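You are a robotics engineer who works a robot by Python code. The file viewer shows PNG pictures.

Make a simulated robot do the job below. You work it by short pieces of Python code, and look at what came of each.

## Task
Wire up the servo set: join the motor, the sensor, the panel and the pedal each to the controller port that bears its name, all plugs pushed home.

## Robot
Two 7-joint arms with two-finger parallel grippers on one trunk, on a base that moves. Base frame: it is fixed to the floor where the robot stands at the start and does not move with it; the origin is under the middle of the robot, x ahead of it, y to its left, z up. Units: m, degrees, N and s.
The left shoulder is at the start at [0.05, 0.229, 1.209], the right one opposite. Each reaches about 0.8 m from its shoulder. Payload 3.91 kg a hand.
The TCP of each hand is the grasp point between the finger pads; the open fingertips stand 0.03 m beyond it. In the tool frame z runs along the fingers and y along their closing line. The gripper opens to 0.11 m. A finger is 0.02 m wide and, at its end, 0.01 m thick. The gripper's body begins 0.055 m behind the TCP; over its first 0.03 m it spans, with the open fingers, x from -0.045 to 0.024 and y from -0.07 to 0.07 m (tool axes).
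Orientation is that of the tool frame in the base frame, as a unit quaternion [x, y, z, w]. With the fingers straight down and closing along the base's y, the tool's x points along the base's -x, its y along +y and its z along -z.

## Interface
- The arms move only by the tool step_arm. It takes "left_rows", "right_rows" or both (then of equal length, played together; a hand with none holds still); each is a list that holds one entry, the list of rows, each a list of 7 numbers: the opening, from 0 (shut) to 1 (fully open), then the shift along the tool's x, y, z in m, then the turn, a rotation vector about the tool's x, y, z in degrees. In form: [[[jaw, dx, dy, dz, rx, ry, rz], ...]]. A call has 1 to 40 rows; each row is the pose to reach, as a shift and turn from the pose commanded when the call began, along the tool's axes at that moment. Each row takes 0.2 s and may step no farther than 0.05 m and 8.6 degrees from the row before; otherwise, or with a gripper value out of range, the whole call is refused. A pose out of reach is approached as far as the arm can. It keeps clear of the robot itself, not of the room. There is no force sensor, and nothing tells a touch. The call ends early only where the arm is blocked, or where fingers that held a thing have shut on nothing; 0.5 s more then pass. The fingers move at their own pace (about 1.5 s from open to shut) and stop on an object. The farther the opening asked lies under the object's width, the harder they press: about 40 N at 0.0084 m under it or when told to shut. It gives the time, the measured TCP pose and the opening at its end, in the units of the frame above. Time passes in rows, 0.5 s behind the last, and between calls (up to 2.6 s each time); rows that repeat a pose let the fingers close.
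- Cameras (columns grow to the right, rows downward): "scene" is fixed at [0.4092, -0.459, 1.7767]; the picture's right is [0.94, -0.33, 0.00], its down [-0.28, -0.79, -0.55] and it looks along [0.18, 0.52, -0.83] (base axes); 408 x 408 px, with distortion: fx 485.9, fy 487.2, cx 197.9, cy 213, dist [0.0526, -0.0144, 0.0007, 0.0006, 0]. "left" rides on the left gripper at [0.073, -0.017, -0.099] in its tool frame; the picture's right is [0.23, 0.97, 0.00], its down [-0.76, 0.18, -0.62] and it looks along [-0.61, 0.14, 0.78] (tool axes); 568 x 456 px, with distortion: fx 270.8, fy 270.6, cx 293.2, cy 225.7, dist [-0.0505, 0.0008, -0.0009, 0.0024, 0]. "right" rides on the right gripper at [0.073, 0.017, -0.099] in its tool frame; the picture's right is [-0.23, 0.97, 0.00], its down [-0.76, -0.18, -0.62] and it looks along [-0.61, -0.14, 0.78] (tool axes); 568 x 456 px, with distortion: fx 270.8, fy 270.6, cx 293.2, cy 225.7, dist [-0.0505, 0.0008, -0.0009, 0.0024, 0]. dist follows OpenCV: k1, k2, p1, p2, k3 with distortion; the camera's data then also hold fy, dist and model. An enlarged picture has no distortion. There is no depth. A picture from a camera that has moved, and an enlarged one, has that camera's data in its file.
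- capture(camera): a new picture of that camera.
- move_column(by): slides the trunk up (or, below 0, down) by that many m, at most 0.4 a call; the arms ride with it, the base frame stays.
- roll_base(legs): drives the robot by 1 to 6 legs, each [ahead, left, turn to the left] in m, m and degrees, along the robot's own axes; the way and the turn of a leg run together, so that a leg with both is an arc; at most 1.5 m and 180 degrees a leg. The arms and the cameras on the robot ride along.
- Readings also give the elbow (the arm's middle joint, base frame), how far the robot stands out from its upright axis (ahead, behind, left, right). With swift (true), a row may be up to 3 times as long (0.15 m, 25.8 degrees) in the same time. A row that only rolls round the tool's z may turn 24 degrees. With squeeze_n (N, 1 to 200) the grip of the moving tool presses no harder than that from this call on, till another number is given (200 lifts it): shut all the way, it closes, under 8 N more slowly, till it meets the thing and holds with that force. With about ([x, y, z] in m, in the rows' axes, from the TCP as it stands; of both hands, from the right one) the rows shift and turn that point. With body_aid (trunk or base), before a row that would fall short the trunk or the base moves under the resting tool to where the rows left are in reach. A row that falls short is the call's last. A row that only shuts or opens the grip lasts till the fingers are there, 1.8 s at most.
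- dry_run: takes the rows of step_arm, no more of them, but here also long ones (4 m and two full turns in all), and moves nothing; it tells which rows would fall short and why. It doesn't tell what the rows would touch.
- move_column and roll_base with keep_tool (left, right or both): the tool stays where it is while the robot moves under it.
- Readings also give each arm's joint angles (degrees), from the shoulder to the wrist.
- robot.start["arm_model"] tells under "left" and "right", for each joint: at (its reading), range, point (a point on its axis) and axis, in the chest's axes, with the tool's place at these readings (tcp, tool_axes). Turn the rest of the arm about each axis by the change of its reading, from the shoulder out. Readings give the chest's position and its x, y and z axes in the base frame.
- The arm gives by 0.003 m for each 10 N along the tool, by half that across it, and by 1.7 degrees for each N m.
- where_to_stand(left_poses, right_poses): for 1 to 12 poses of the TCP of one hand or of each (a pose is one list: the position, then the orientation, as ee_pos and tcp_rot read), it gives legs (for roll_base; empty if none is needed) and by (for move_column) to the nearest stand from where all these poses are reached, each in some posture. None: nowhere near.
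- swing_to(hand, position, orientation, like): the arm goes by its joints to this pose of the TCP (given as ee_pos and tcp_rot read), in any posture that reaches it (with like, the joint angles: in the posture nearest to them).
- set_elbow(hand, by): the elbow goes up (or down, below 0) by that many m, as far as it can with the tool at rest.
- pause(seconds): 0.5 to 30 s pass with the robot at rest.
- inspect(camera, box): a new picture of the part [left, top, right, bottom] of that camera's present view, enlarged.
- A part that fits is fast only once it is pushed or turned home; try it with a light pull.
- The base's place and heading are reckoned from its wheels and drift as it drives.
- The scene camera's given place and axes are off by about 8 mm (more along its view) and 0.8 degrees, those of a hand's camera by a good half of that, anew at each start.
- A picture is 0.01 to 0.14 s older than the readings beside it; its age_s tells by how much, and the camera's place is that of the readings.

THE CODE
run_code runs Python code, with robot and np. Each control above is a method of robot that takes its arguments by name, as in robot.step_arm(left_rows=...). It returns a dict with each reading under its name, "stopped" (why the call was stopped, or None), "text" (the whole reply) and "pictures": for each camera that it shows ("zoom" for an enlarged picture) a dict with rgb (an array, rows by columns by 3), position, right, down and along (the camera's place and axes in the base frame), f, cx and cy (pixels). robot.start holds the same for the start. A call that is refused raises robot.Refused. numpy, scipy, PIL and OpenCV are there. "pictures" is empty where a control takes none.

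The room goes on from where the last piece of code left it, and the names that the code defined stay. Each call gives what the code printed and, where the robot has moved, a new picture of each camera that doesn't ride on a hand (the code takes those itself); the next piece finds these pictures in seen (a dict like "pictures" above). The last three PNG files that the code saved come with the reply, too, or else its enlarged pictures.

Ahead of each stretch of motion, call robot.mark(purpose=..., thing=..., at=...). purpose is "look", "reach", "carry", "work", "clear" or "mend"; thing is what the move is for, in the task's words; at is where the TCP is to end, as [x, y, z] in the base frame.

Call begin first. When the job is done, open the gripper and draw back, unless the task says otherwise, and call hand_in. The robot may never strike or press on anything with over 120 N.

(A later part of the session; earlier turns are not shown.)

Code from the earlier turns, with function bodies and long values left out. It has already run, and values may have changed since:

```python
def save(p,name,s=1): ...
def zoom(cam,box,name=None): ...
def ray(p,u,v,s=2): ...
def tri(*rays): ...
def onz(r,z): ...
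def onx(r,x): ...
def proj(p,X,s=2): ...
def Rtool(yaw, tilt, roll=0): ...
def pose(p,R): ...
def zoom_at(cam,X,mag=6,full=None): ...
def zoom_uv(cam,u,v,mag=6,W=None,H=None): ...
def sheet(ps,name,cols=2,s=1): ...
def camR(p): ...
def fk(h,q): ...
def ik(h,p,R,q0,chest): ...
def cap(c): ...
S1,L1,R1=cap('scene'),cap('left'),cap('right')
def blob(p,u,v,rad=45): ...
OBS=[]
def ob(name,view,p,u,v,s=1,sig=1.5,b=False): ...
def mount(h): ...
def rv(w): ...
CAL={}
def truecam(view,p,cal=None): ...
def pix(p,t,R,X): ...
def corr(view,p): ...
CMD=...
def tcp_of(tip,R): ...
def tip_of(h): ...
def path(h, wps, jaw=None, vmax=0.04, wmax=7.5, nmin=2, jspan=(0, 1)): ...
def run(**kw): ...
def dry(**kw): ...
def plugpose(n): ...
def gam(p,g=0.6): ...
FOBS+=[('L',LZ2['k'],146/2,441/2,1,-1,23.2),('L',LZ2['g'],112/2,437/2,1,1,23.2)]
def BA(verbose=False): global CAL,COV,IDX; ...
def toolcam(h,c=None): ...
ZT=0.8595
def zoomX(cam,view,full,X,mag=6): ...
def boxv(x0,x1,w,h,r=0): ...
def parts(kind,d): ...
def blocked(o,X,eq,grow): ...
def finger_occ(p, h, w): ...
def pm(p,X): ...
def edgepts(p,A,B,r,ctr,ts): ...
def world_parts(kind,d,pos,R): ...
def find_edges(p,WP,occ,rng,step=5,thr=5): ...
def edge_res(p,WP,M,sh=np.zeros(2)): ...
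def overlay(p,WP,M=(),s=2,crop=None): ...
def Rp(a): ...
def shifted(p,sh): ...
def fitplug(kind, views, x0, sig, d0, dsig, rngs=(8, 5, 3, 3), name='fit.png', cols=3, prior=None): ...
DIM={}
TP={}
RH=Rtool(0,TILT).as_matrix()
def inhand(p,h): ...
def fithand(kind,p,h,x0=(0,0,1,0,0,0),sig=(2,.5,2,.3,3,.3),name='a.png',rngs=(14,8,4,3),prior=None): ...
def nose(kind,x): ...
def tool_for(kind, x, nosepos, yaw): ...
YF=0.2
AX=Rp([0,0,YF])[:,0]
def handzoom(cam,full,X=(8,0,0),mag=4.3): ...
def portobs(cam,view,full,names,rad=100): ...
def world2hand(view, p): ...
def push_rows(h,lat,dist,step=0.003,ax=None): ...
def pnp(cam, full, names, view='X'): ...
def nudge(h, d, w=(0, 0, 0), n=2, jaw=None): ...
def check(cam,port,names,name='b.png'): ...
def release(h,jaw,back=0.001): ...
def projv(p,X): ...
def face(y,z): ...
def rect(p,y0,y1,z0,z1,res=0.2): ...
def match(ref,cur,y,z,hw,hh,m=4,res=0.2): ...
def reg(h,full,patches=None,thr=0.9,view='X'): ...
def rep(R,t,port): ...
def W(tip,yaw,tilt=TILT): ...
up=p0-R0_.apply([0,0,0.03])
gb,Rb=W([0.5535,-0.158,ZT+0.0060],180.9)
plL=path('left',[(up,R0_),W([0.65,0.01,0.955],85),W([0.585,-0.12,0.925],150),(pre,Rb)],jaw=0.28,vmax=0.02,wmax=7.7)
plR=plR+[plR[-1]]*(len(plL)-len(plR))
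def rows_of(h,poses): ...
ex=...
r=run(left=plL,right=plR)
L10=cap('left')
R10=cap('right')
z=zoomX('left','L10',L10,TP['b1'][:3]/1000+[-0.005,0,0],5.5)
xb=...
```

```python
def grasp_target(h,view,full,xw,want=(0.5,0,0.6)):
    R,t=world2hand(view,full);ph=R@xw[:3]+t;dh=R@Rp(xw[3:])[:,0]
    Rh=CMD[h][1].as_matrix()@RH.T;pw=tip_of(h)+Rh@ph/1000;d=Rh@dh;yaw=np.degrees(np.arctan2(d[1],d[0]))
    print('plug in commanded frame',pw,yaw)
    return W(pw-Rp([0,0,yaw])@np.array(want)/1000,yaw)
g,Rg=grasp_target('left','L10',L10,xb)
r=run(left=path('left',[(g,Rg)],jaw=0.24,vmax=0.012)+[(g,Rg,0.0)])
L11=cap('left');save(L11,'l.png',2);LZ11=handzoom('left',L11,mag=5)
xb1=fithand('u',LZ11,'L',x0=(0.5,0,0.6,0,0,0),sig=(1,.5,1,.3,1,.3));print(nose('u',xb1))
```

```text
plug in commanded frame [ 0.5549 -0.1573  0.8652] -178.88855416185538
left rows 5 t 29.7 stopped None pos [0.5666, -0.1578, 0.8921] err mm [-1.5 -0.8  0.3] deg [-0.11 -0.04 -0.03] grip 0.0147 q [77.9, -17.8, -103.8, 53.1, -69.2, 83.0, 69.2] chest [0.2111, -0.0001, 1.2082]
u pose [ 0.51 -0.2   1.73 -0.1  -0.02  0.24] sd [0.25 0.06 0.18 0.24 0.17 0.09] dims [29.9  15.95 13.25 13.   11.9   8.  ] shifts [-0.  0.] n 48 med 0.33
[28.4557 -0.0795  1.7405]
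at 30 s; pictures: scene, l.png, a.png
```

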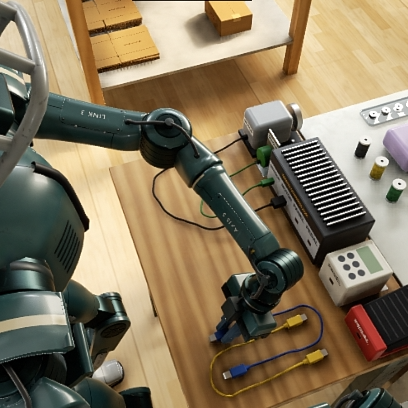

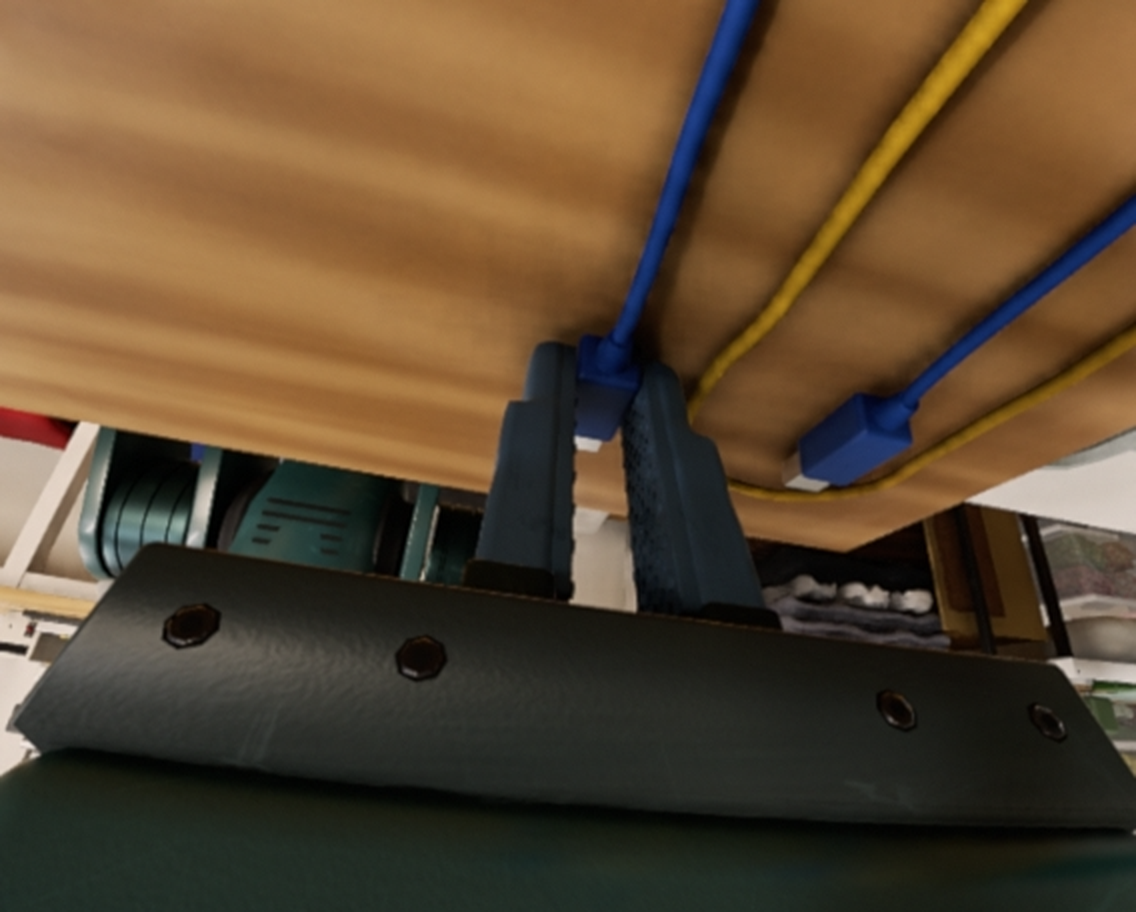

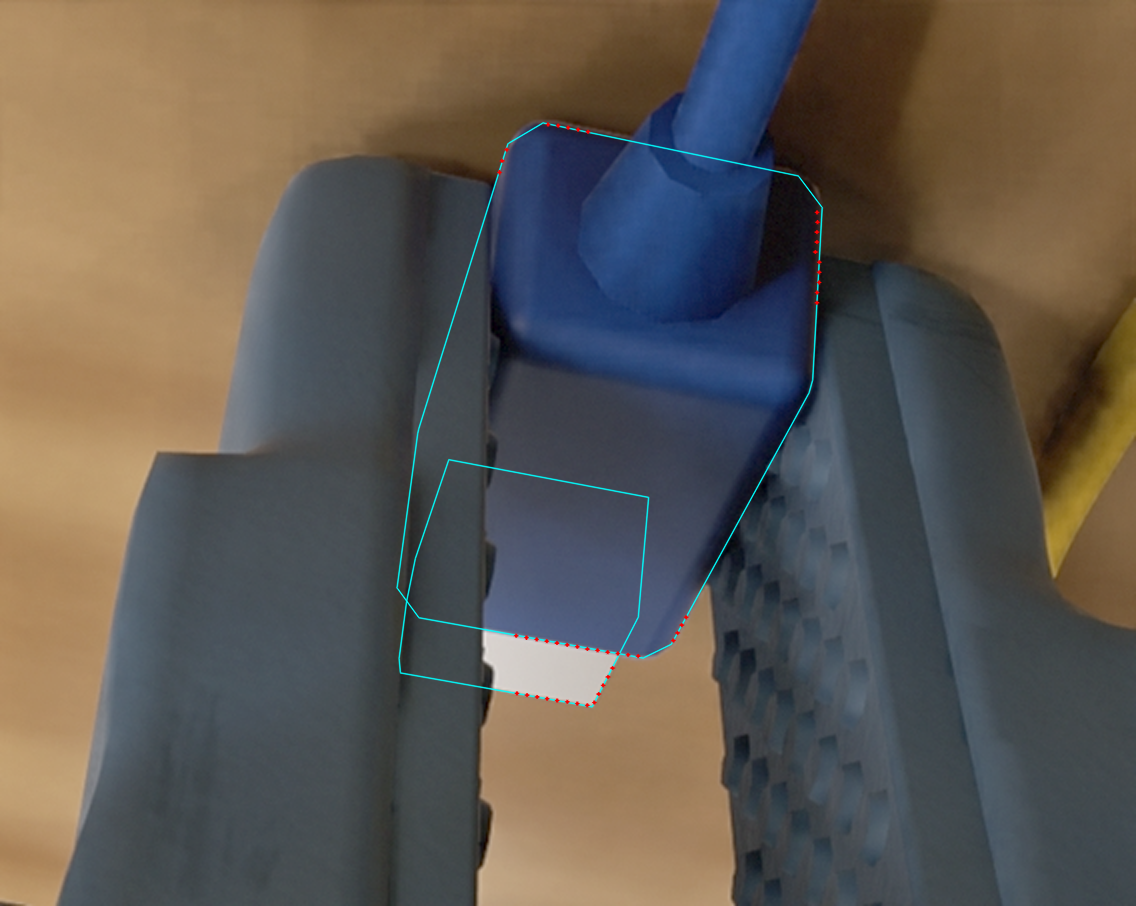

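```python
xb0=np.array([0.6,-0.15,1.65,0,0,0])
p1,R1_=tool_for('u',xb0,CAL['ppan']/1000-0.006*AX,YF)
pl=path('left',[W([0.557,-0.153,0.892],176),W([0.585,-0.085,0.925],135),W([0.64,-0.03,0.935],88),W([0.695,-0.003,0.922],38),(p1-0.016*AX,R1_),(p1,R1_)],vmax=0.018,wmax=7.7)
r=dry(left=pl);assert 'every row' in r['text']
robot.mark(purpose='carry',thing='panel lead, first plug',at=list(map(float,p1)))
r=run(left=pl)
L12=cap('left');save(L12,'l.png',2);LZ12=handzoom('left',L12,mag=5)
xb2=fithand('u',LZ12,'L',x0=xb1,sig=(1,.5,1,.3,3,.3));print(nose('u',xb2))
a=rep(*reg('L',L12),'pan')
sheet([zoom_uv('scene',270,300,1.9)],'b.png',1,2.5)
```

```text
every row is in reach
left rows 26 t 35.5 stopped None pos [0.739, 0.0086, 0.9312] err mm [-0.9  0.4  1.7] deg [0.26 0.04 0.21] grip 0.0147 q [95.8, 9.8, -117.1, 87.6, -110.4, 60.9, -91.7] chest [0.2111, -0.0001, 1.2082]
u pose [ 0.35 -0.15  1.67 -0.12 -0.05  0.48] sd [0.24 0.06 0.16 0.23 0.16 0.09] dims [29.9  15.95 13.25 13.   11.9   8.  ] shifts [0. 0.] n 47 med 0.04
[28.2984  0.08    1.6969]
view [ 0.1  -1.21  0.98  0.02 -0.02 -0.03] [(136.5, 932), (143, 932), (75, 932), (-30, 932), (-42, 932), (-64, 932), (-50, 904)] res [-0.1  0.   0.3 -0.2 -0.2  0.5  0.  -0.   0.5  0.2  0.3 -0.4 -1.2 -0. ]
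pan in hand [35.4854  0.9145  1.6756] axis rpy [-0.2425 -0.0819 -0.1117]
at 36 s; pictures: scene, l.png, a.png, b.png
```

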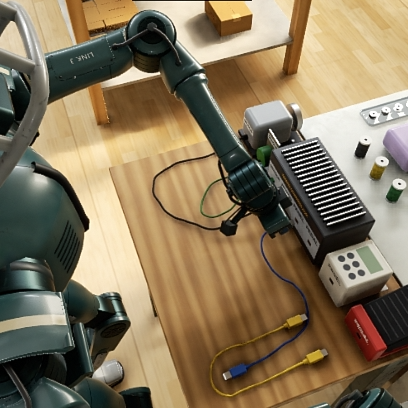

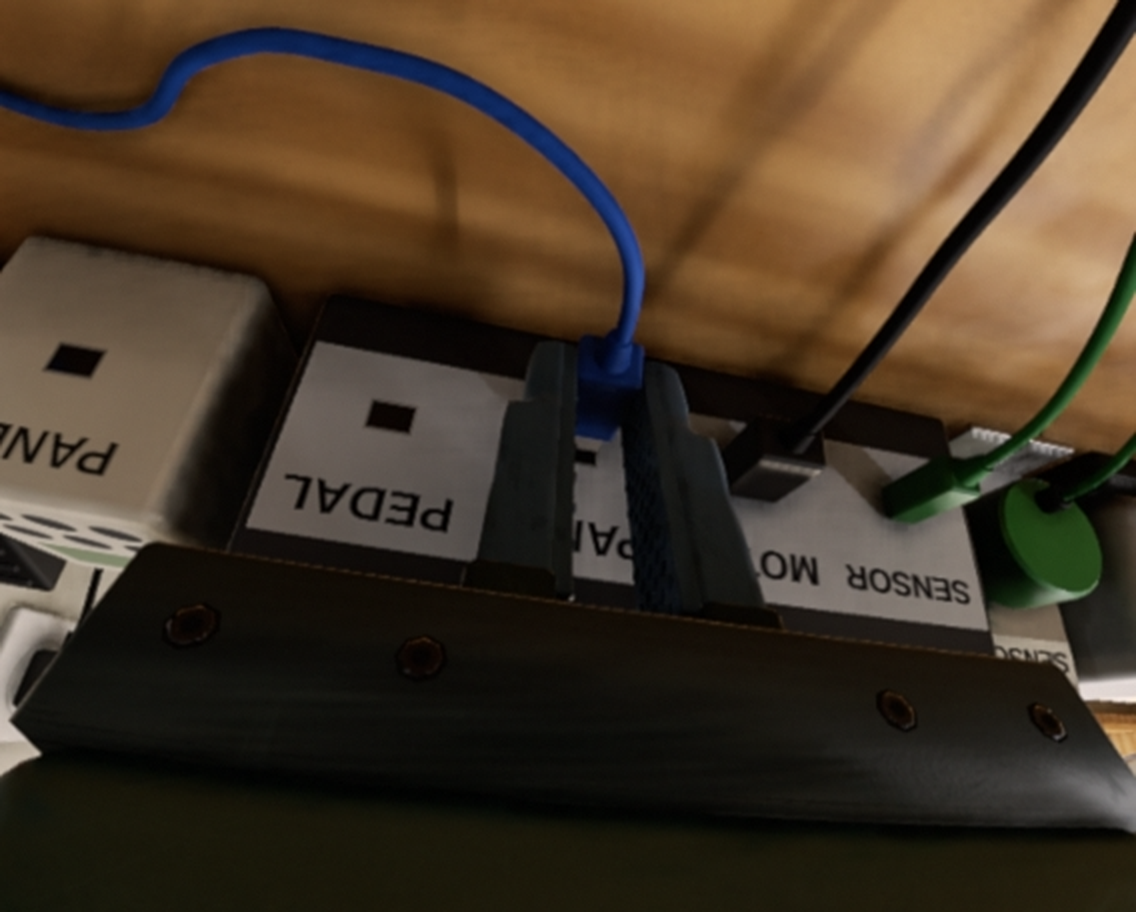

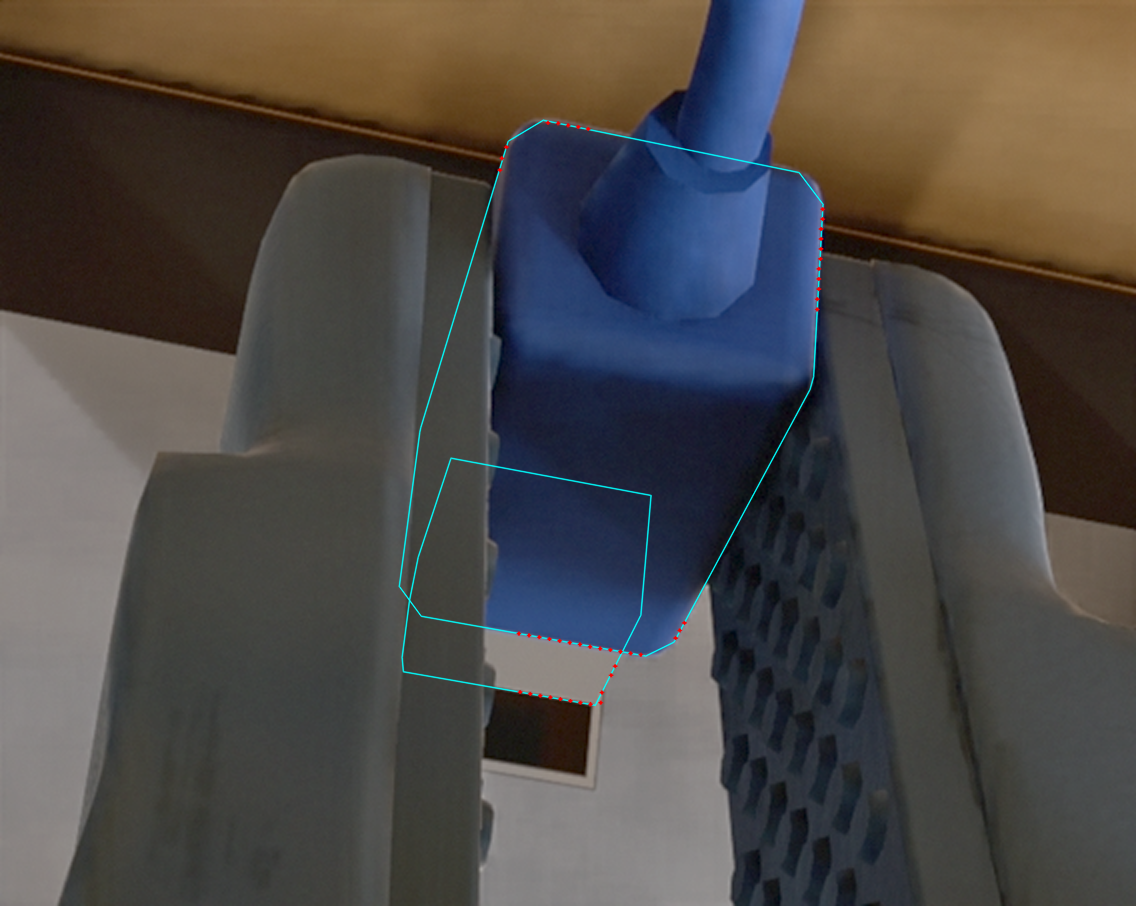

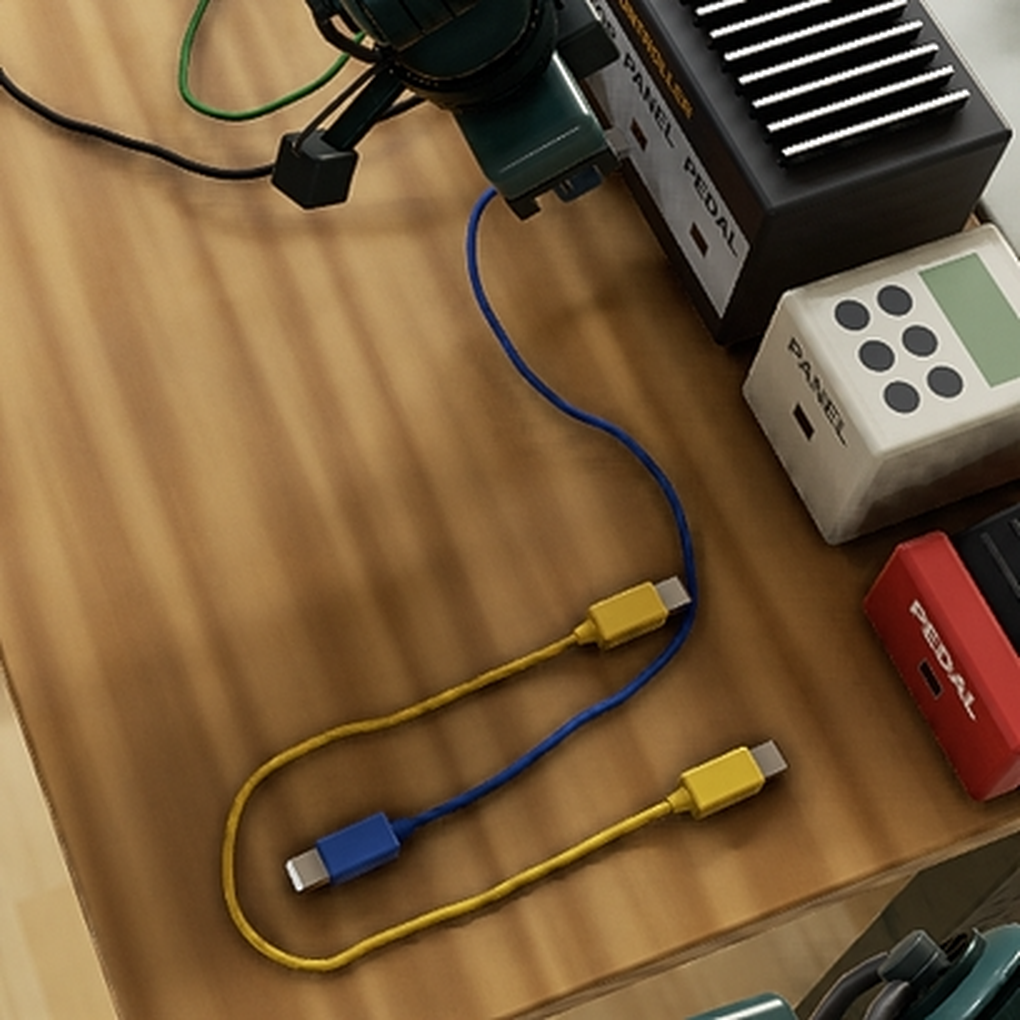

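```python
VIEW12=CAL['vLX'].copy();CAL['vL12']=VIEW12.copy()
ims=portobs('left','L12',L12,['ped','dpan'])
print('dpan from here',onx(ray(corr('L12',OBS[-1][2]),OBS[-1][3],OBS[-1][4],1),CAL['pdpan'][0]/1000),CAL['pdpan'])
robot.mark(purpose='work',thing='panel lead, first plug',at=list(map(float,CMD['left'][0]+0.0202*AX)))
a0=a.copy()
r=run(left=push_rows('left',[0,0.00085,0],0.0132));sent=0.0132
F=cap('left');a=rep(*reg('L',F),'pan')
if a[0]<26:
    r=run(left=nudge('left',0.0135*AX,(0,-0.6,0),5));sent+=0.0135
    F=cap('left');a=rep(*reg('L',F),'pan')
print('given',sent*1000-(a0[0]-a[0]),'gap',a[0]-xb2[0]-15)
sheet([gam(handzoom('left',F,mag=5))],'b.png',1,2)
sheet([gam(zoom_uv('scene',290,222))],'a.png',1,2)
```

```text
dpan from here [ 0.7875 -0.1432  0.9041] [ 787.5096 -143.3692  904.1044]
left rows 6 t 37.2 stopped None pos [0.7518, 0.0089, 0.9304] err mm [-1.3 -0.2  0.9] deg [ 0.05 -0.07 -0.42] grip 0.0147 q [95.3, 9.5, -116.8, 84.7, -109.5, 59.9, -94.8] chest [0.2108, 0.0001, 1.2082]
view [-1.46 -0.44  0.13  0.05  0.02 -0.03] [(136.5, 932), (143, 932), (75, 932), (-30, 932), (-42, 932), (-64, 932), (-50, 904)] res [-0.2  0.2  0.1 -0.2  0.2  0.3 -0.2 -0.2  0.4  0.4  0.5 -0.3 -1.4 -0.1]
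pan in hand [23.2947  0.2452  1.4473] axis rpy [-0.1166  0.0011  0.2579]
left rows 5 t 38.5 stopped None pos [0.7588, 0.0101, 0.9306] err mm [-7.5  0.9  1.2] deg [-0.11  0.78 -0.23] grip 0.0147 q [94.7, 9.1, -116.5, 82.2, -108.3, 59.4, -97.0] chest [0.2091, 0.0007, 1.2075]
view [ 0.2  -0.03 -1.   -0.01  0.02 -0.06] [(136.5, 932), (143, 932), (75, 932), (-30, 932), (-42, 932), (-64, 932), (-50, 904)] res [-0.1  0.1 -0.1 -0.3  0.4  0.5 -0.1 -0.2  0.4  0.2  0.3 -0.6 -1.6  0.3]
pan in hand [15.2226  0.2276  1.4568] axis rpy [ 0.0542 -0.1818  0.2368]
given 6.437278843591869 gap -0.12676201991393654
at 39 s; pictures: scene, b.png, a.png
```

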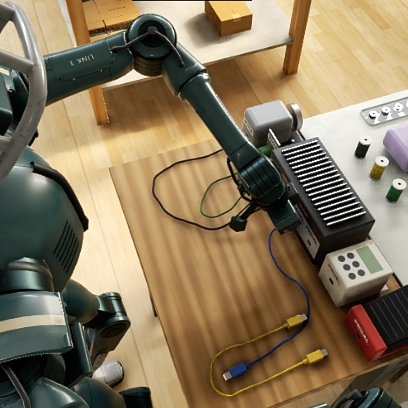

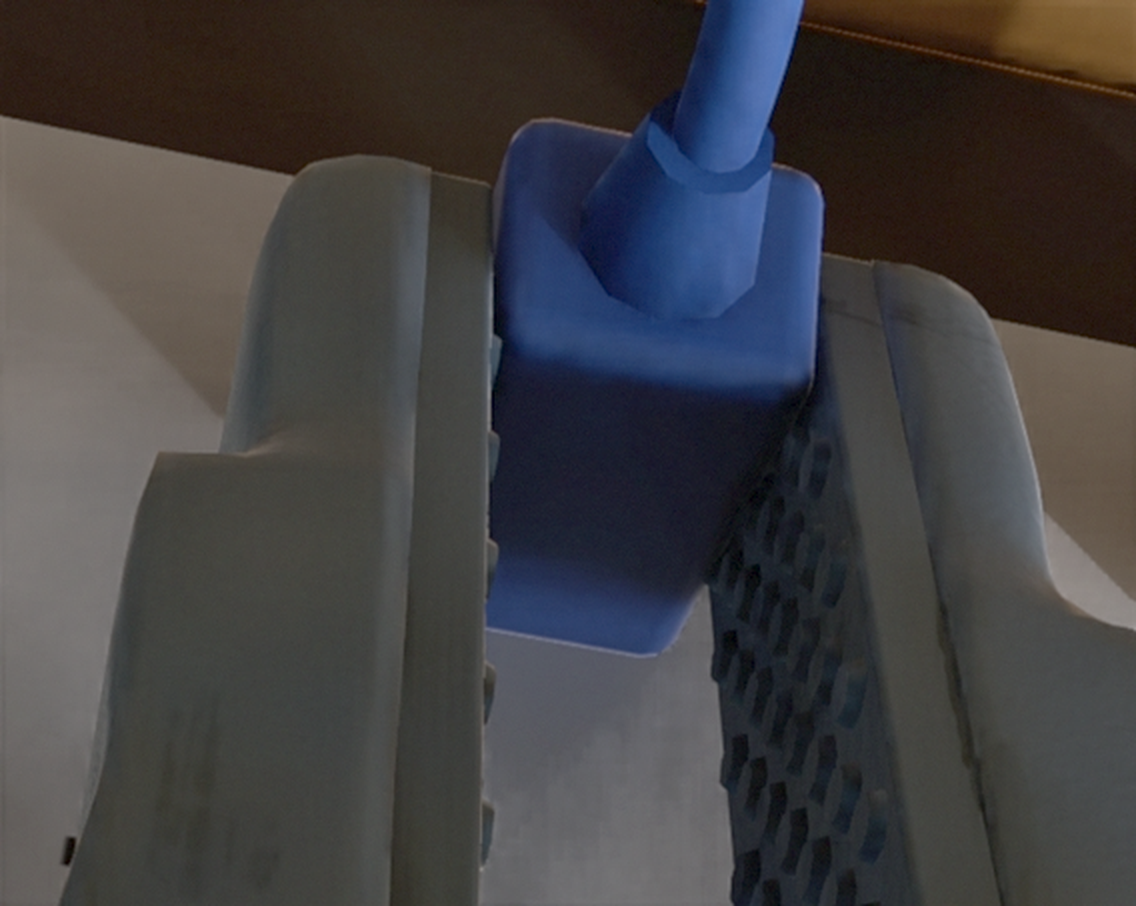

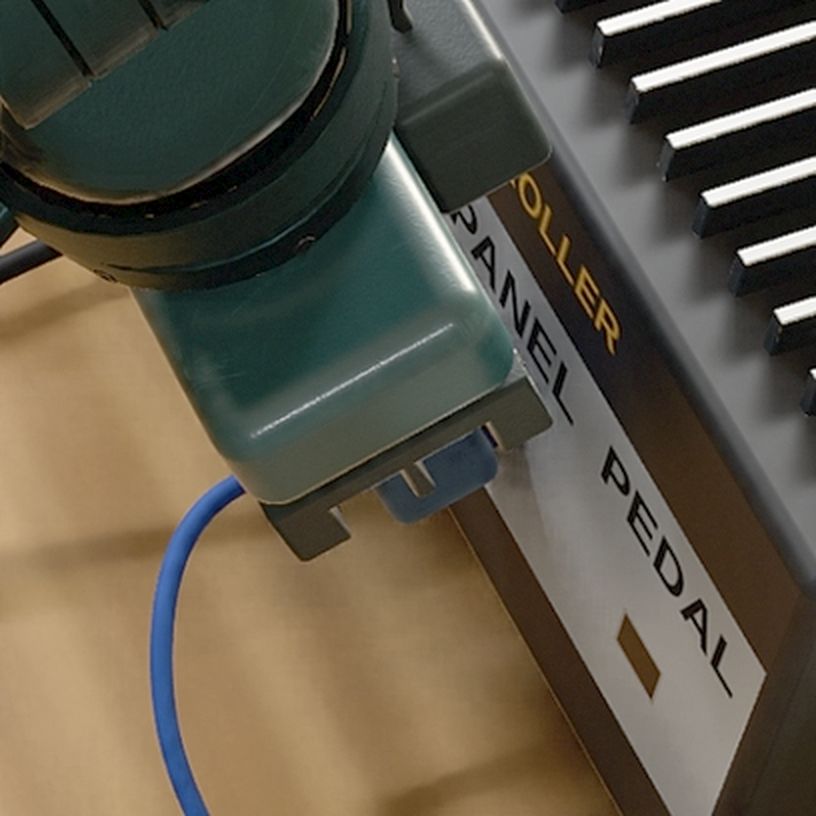

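```python
a1=a.copy()
r=run(left=nudge('left',-0.0078*AX,(0,0.7,0),3))
F=cap('left');a=rep(*reg('L',F),'pan')
assert abs(a[0]-a1[0])<0.6
def scenefit(n,name=None,rngs=(8,5,3,3),x0=None):
    x0=TP[n] if x0 is None else np.array(x0,float)
    z=zoomX('scene','S',S1,x0[:3]/1000)
    return fitplug('u',[(corr('S',z),[],0.01)],x0,[5,5,.05,.3,.3,5],DIM['u'],[.003]*6,rngs=rngs,name=name)[0]
xs=scenefit('b2');print(TP['b2'])
assert np.linalg.norm(xs[:2]-TP['b2'][:2])<4
p0,R0_,_=CMD['left'];up=p0-R0_.apply([0,0,0.035])
park=W([0.62,0.20,1.02],-20)
robot.mark(purpose='clear',thing='panel lead, first plug',at=list(map(float,park[0])))
r=run(left=[(p0,R0_,0.28)])
gb,Rb=W([xs[0]/1000+0.0005,xs[1]/1000,ZT+0.006],xs[5]-360);pre=gb-Rb.apply([0,0,0.035])
plL=path('left',[(up,R0_),park],vmax=0.028)
plR=path('right',[(pre+[0,-0.03,0.022],Rb),(pre,Rb)],jaw=0.28,vmax=0.022,nmin=len(plL))
plL+=[plL[-1]]*(len(plR)-len(plL))
r=dry(left=plL,right=plR);assert 'every row' in r['text']
robot.mark(purpose='reach',thing='panel lead, second plug',at=list(map(float,gb)))
r=run(left=plL,right=plR)
R13=cap('right');save(R13,'r.png',2)
z=zoomX('right','R13',R13,xs[:3]/1000+[-0.005,0,0],5.5);RZ13=z
xb,_=fitplug('u',[(corr('R13',z),finger_occ(corr('R13',z),'R',30),0.01)],xs,[3,3,2,.5,.5,2],DIM['u'],[.003]*6,rngs=(22,14,8,5,3),name='a.png')
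sheet([zoom_uv('scene',300,310,4)],'b.png',1,2)
```

```text
left rows 3 t 39.3 stopped None pos [0.7587, 0.0101, 0.9305] err mm [-0.1  1.   1. ] deg [-0.11 -0.17 -0.22] grip 0.0147 q [94.9, 9.3, -116.5, 83.0, -109.0, 59.5, -96.2] chest [0.2116, -0.0001, 1.2086]
view [-0.3  -1.02  1.15  0.06 -0.02 -0.05] [(136.5, 932), (143, 932), (75, 932), (-30, 932), (-42, 932), (-64, 932), (-50, 904)] res [-0.1  0.2  0.  -0.2  0.2  0.3 -0.2 -0.2  0.4  0.2  0.4 -0.6 -1.6  0.2]
pan in hand [15.2301  0.209   1.4376] axis rpy [0.0867 0.0204 0.2129]
u pose [ 553.39 -232.23  865.88   -0.14   -0.03  186.87] sd [0.07 0.04 0.05 0.26 0.3  0.17] dims [29.9  15.95 13.25 13.   11.9   8.  ] shifts [-0.  0.] n 65 med 0.01
[ 554.0911 -233.3041  865.8832   -0.139    -0.0114  180.8782]
left rows 1 t 40.3 stopped None pos [0.7583, 0.0074, 0.9308] err mm [-0.5 -1.7  1.3] deg [-0.11 -0.17 -0.22] grip 0.0307 q [94.9, 9.2, -116.5, 83.2, -109.1, 59.6, -95.8] chest [0.2113, -0.0001, 1.2086]
every row is in reach
left rows 14 t 43.7 stopped None pos [0.6079, 0.2048, 1.047] err mm [-0.2  0.5 -0.2] deg [-0.16 -0.08 -0.09] grip 0.0307 q [119.0, 63.1, -119.8, 134.8, -103.8, 62.8, -125.3] chest [0.2123, -0.0014, 1.2096]
right rows 14 t 43.7 stopped None pos [0.5814, -0.2283, 0.925] err mm [0.2 0.6 0.6] deg [-0.07  0.12 -0.27] grip 0.0306 q [81.3, 47.8, -99.2, 101.5, -80.6, 93.1, 46.8] chest [0.2123, -0.0014, 1.2096]
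u pose [ 554.95 -233.01  866.44    0.58    0.22  186.79] sd [0.27 0.01 0.2  0.21 0.16 0.07] dims [29.9  15.95 13.25 13.   11.9   8.  ] shifts [-0. -0.] n 127 med 0.35
at 44 s; pictures: scene, r.png, a.png, b.png
```

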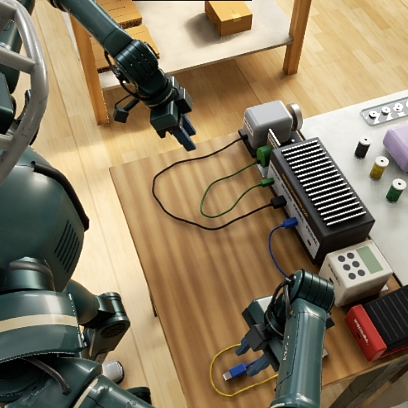

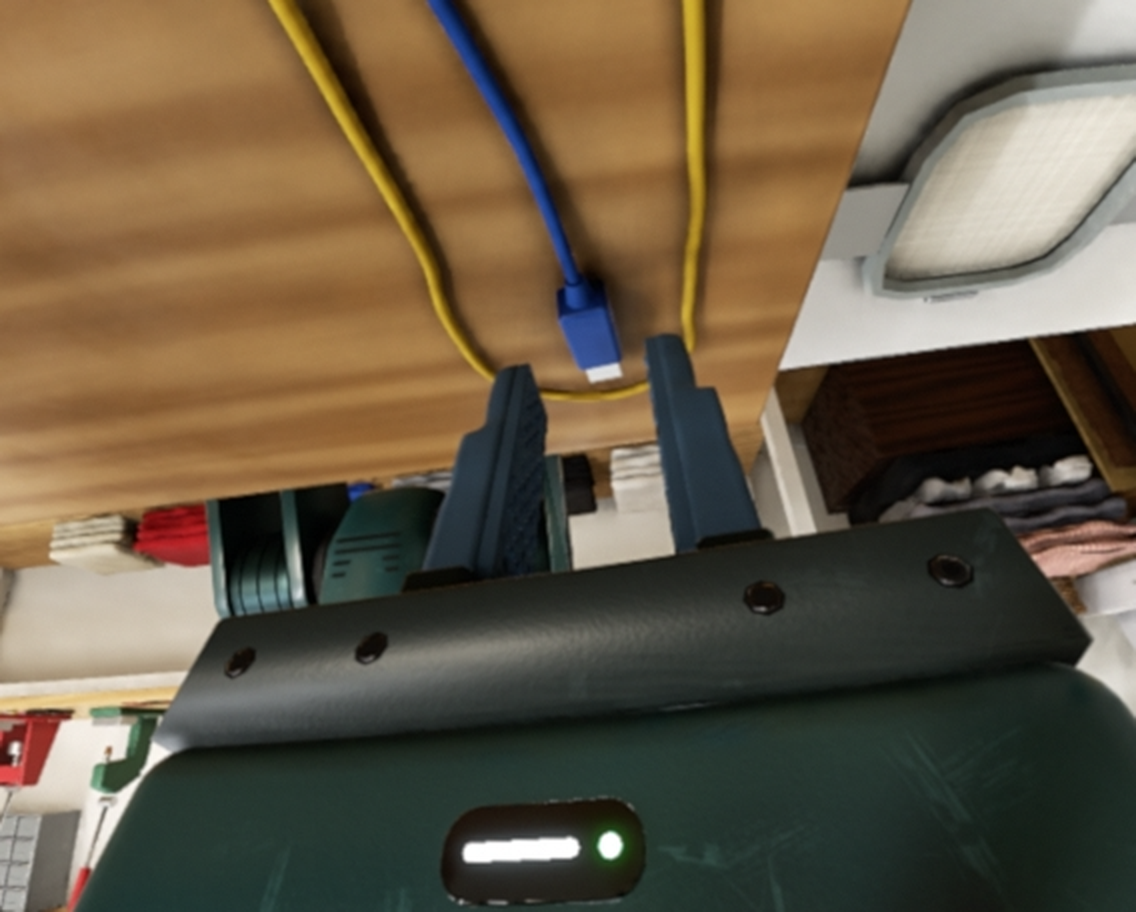

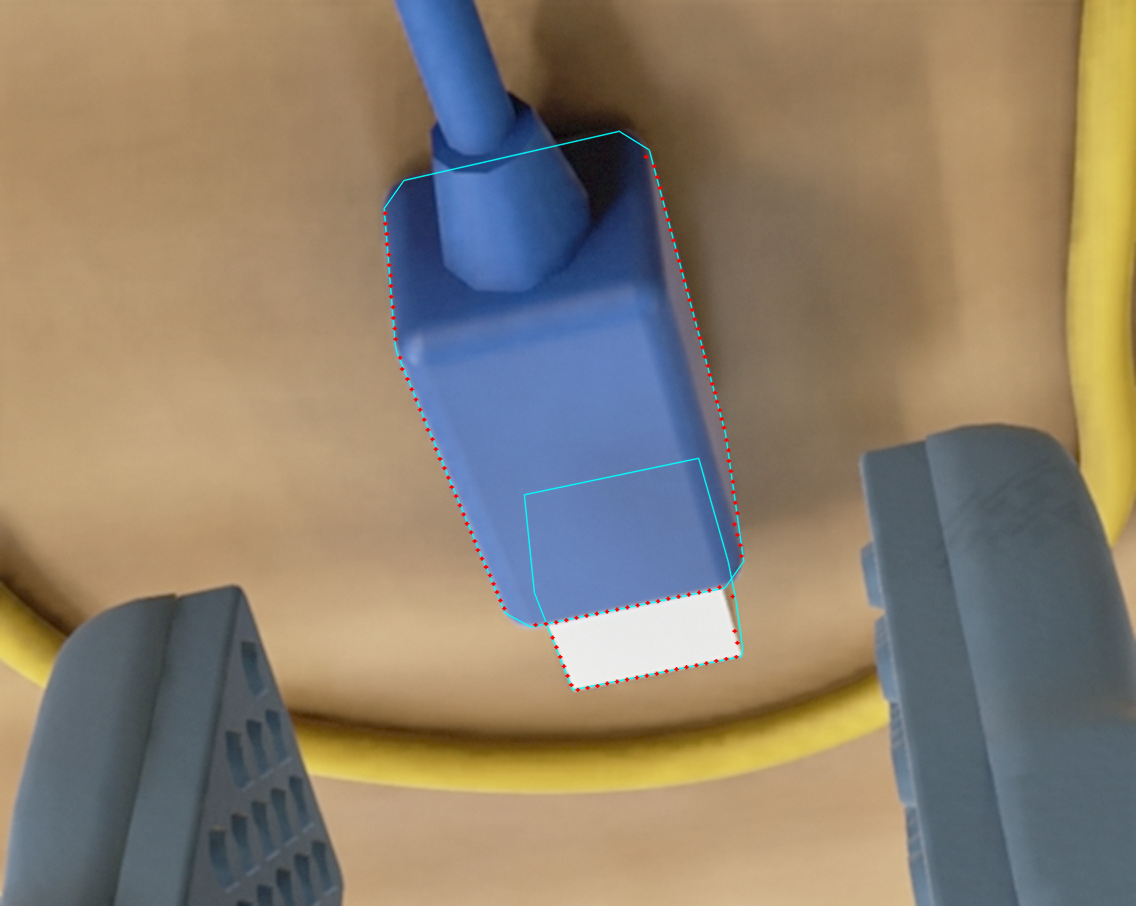

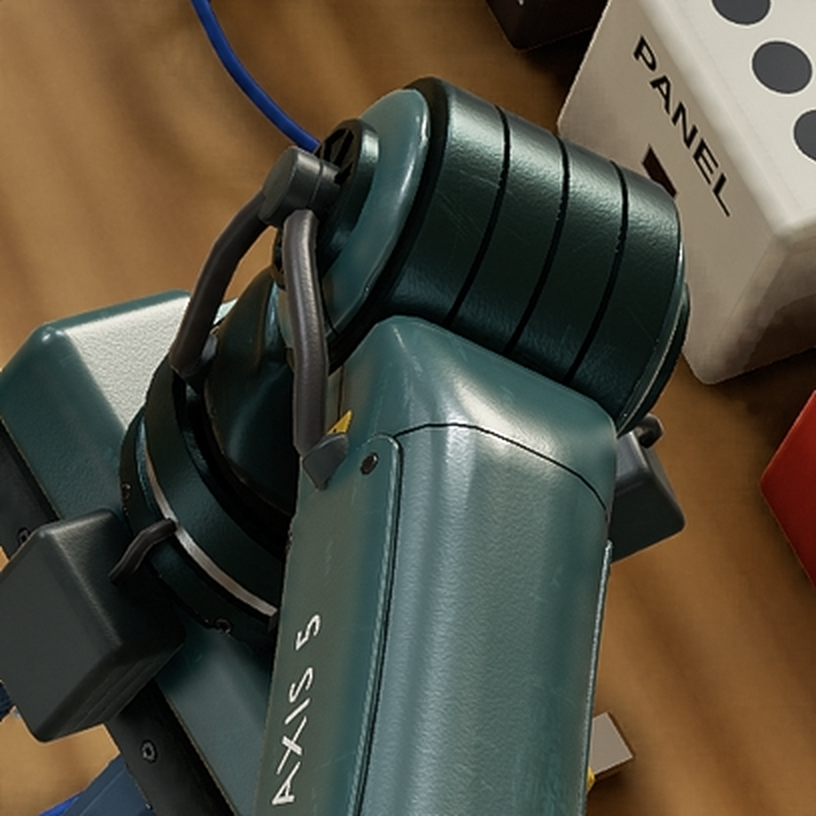

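```python
FOBS+=[('R',RZ13,240/2,585/2,1,-1,15.3),('R',RZ13,860/2,454/2,1,1,15.3)]
g,Rg=grasp_target('right','R13',R13,xb,want=(0.5,0,0.4))
r=run(right=path('right',[(g,Rg)],jaw=0.23,vmax=0.012)+[(g,Rg,0.0)])
R14=cap('right');RZ14=handzoom('right',R14,mag=5)
xb1=fithand('u',RZ14,'R',x0=(0.5,0,0.6,0,0,0),sig=(1,.5,1,.3,1,.3));print(nose('u',xb1))
L14=cap('left');save(L14,'l.png',1.5)
sheet([gam(zoomX('left','L14',L14,[0.71,-0.185,0.865],5))],'b.png',1,2)
```

```text
plug in commanded frame [ 0.554  -0.2313  0.8663] -172.8741259442679
right rows 5 t 45.4 stopped None pos [0.5671, -0.2293, 0.893] err mm [ 0.   0.4 -0. ] deg [-0.2   0.11 -0.04] grip 0.0149 q [77.8, 48.2, -100.8, 102.5, -84.0, 89.5, 46.9] chest [0.2123, -0.0014, 1.2096]
u pose [-0.1   0.04  1.25  0.    0.23  0.04] sd [0.28 0.05 0.19 0.22 0.16 0.09] dims [29.9  15.95 13.25 13.   11.9   8.  ] shifts [0. 0.] n 53 med 0.31
[27.8529  0.064   1.139 ]
at 45 s; pictures: scene, a.png, l.png, b.png
```

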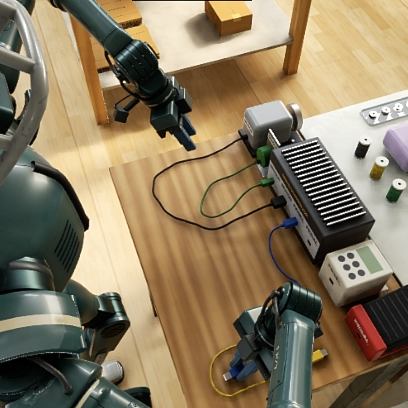

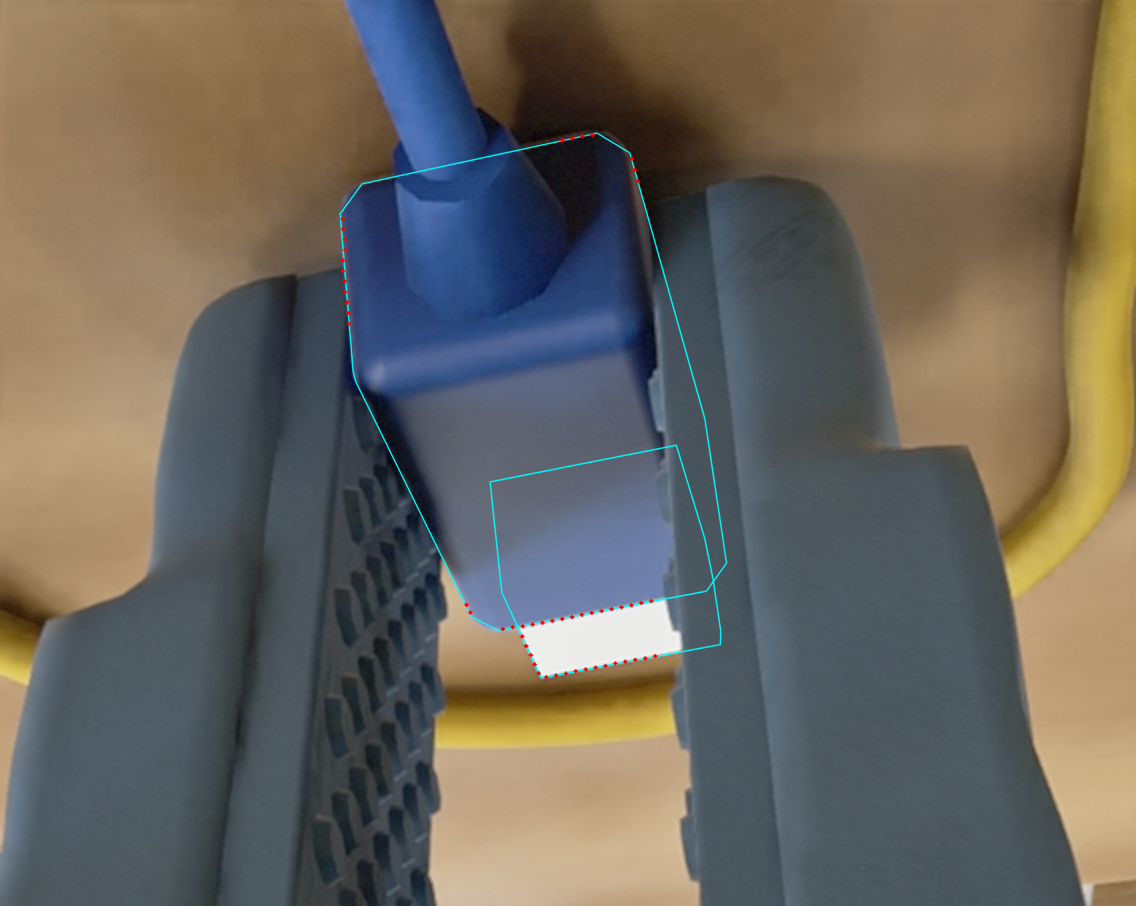

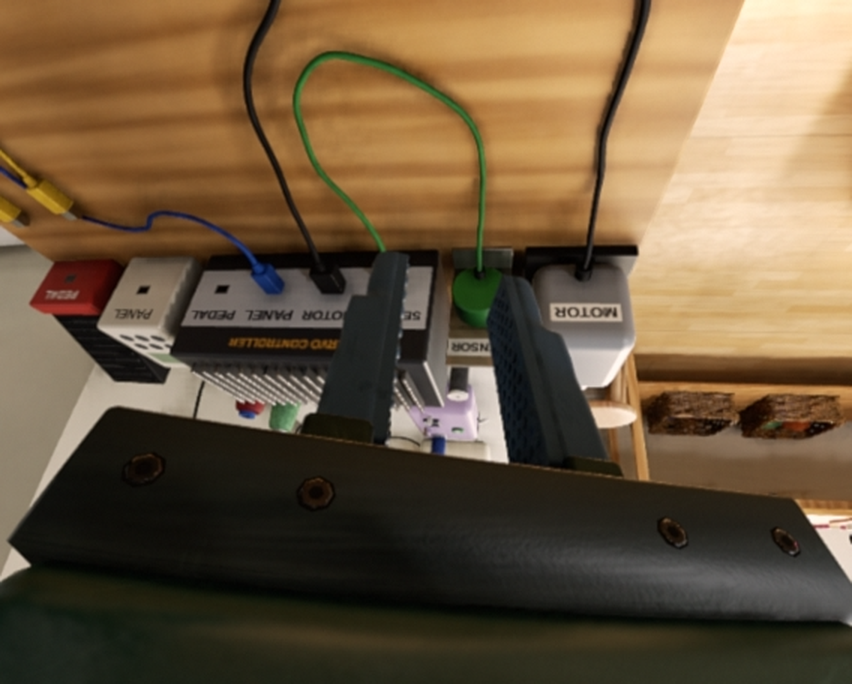

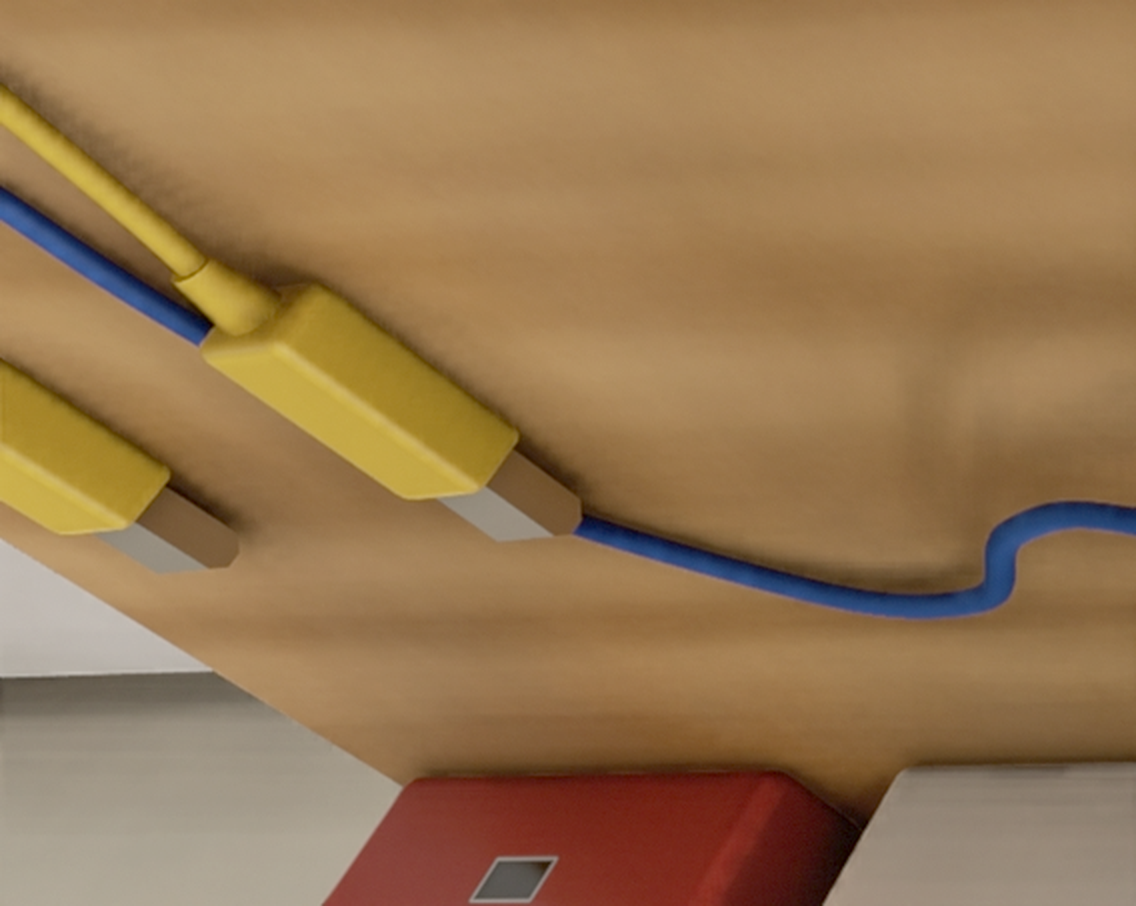

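```python
xb0=np.array([0,0.04,1.2,0,0,0])
p1,R1_=tool_for('u',xb0,CAL['pdpan']/1000-0.007*AX,YF)
pl=path('right',[W([0.572,-0.232,0.895],-168),W([0.615,-0.235,0.972],-125),W([0.635,-0.195,0.99],-75),W([0.662,-0.15,0.948],-25),(p1-0.028*AX+[0,0,0.002],R1_),(p1,R1_)],vmax=0.02,wmax=7.7)
r=dry(right=pl);assert 'every row' in r['text']
robot.mark(purpose='carry',thing='panel lead, second plug',at=list(map(float,p1)))
r=run(right=pl)
R15=cap('right');save(R15,'r.png',2);RZ15=handzoom('right',R15,mag=5)
xb2=fithand('u',RZ15,'R',x0=xb1,sig=(1,.5,1,.3,3,.3));print(nose('u',xb2))
rep(*world2hand('R15',R15),'dpan')
sheet([zoom_uv('scene',280,300,1.9)],'b.png',1,2.5)
```

```text
every row is in reach
right rows 28 t 51.4 stopped None pos [0.7394, -0.1444, 0.9302] err mm [-0.5 -0.8  0.1] deg [ 0.25  0.18 -0.26] grip 0.0149 q [94.0, 34.2, -114.5, 100.2, -117.0, 59.1, -102.6] chest [0.2103, 0.0009, 1.207]
u pose [-0.34  0.04  1.22  0.09  0.17 -0.52] sd [0.26 0.05 0.18 0.22 0.16 0.09] dims [29.9  15.95 13.25 13.   11.9   8.  ] shifts [-0.  0.] n 54 med 0.34
[27.6108 -0.2194  1.1313]
dpan in hand [35.302   2.7273  0.6727] axis rpy [-0.3724 -0.1559  0.2556]
at 51 s; pictures: scene, r.png, a.png, b.png
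```

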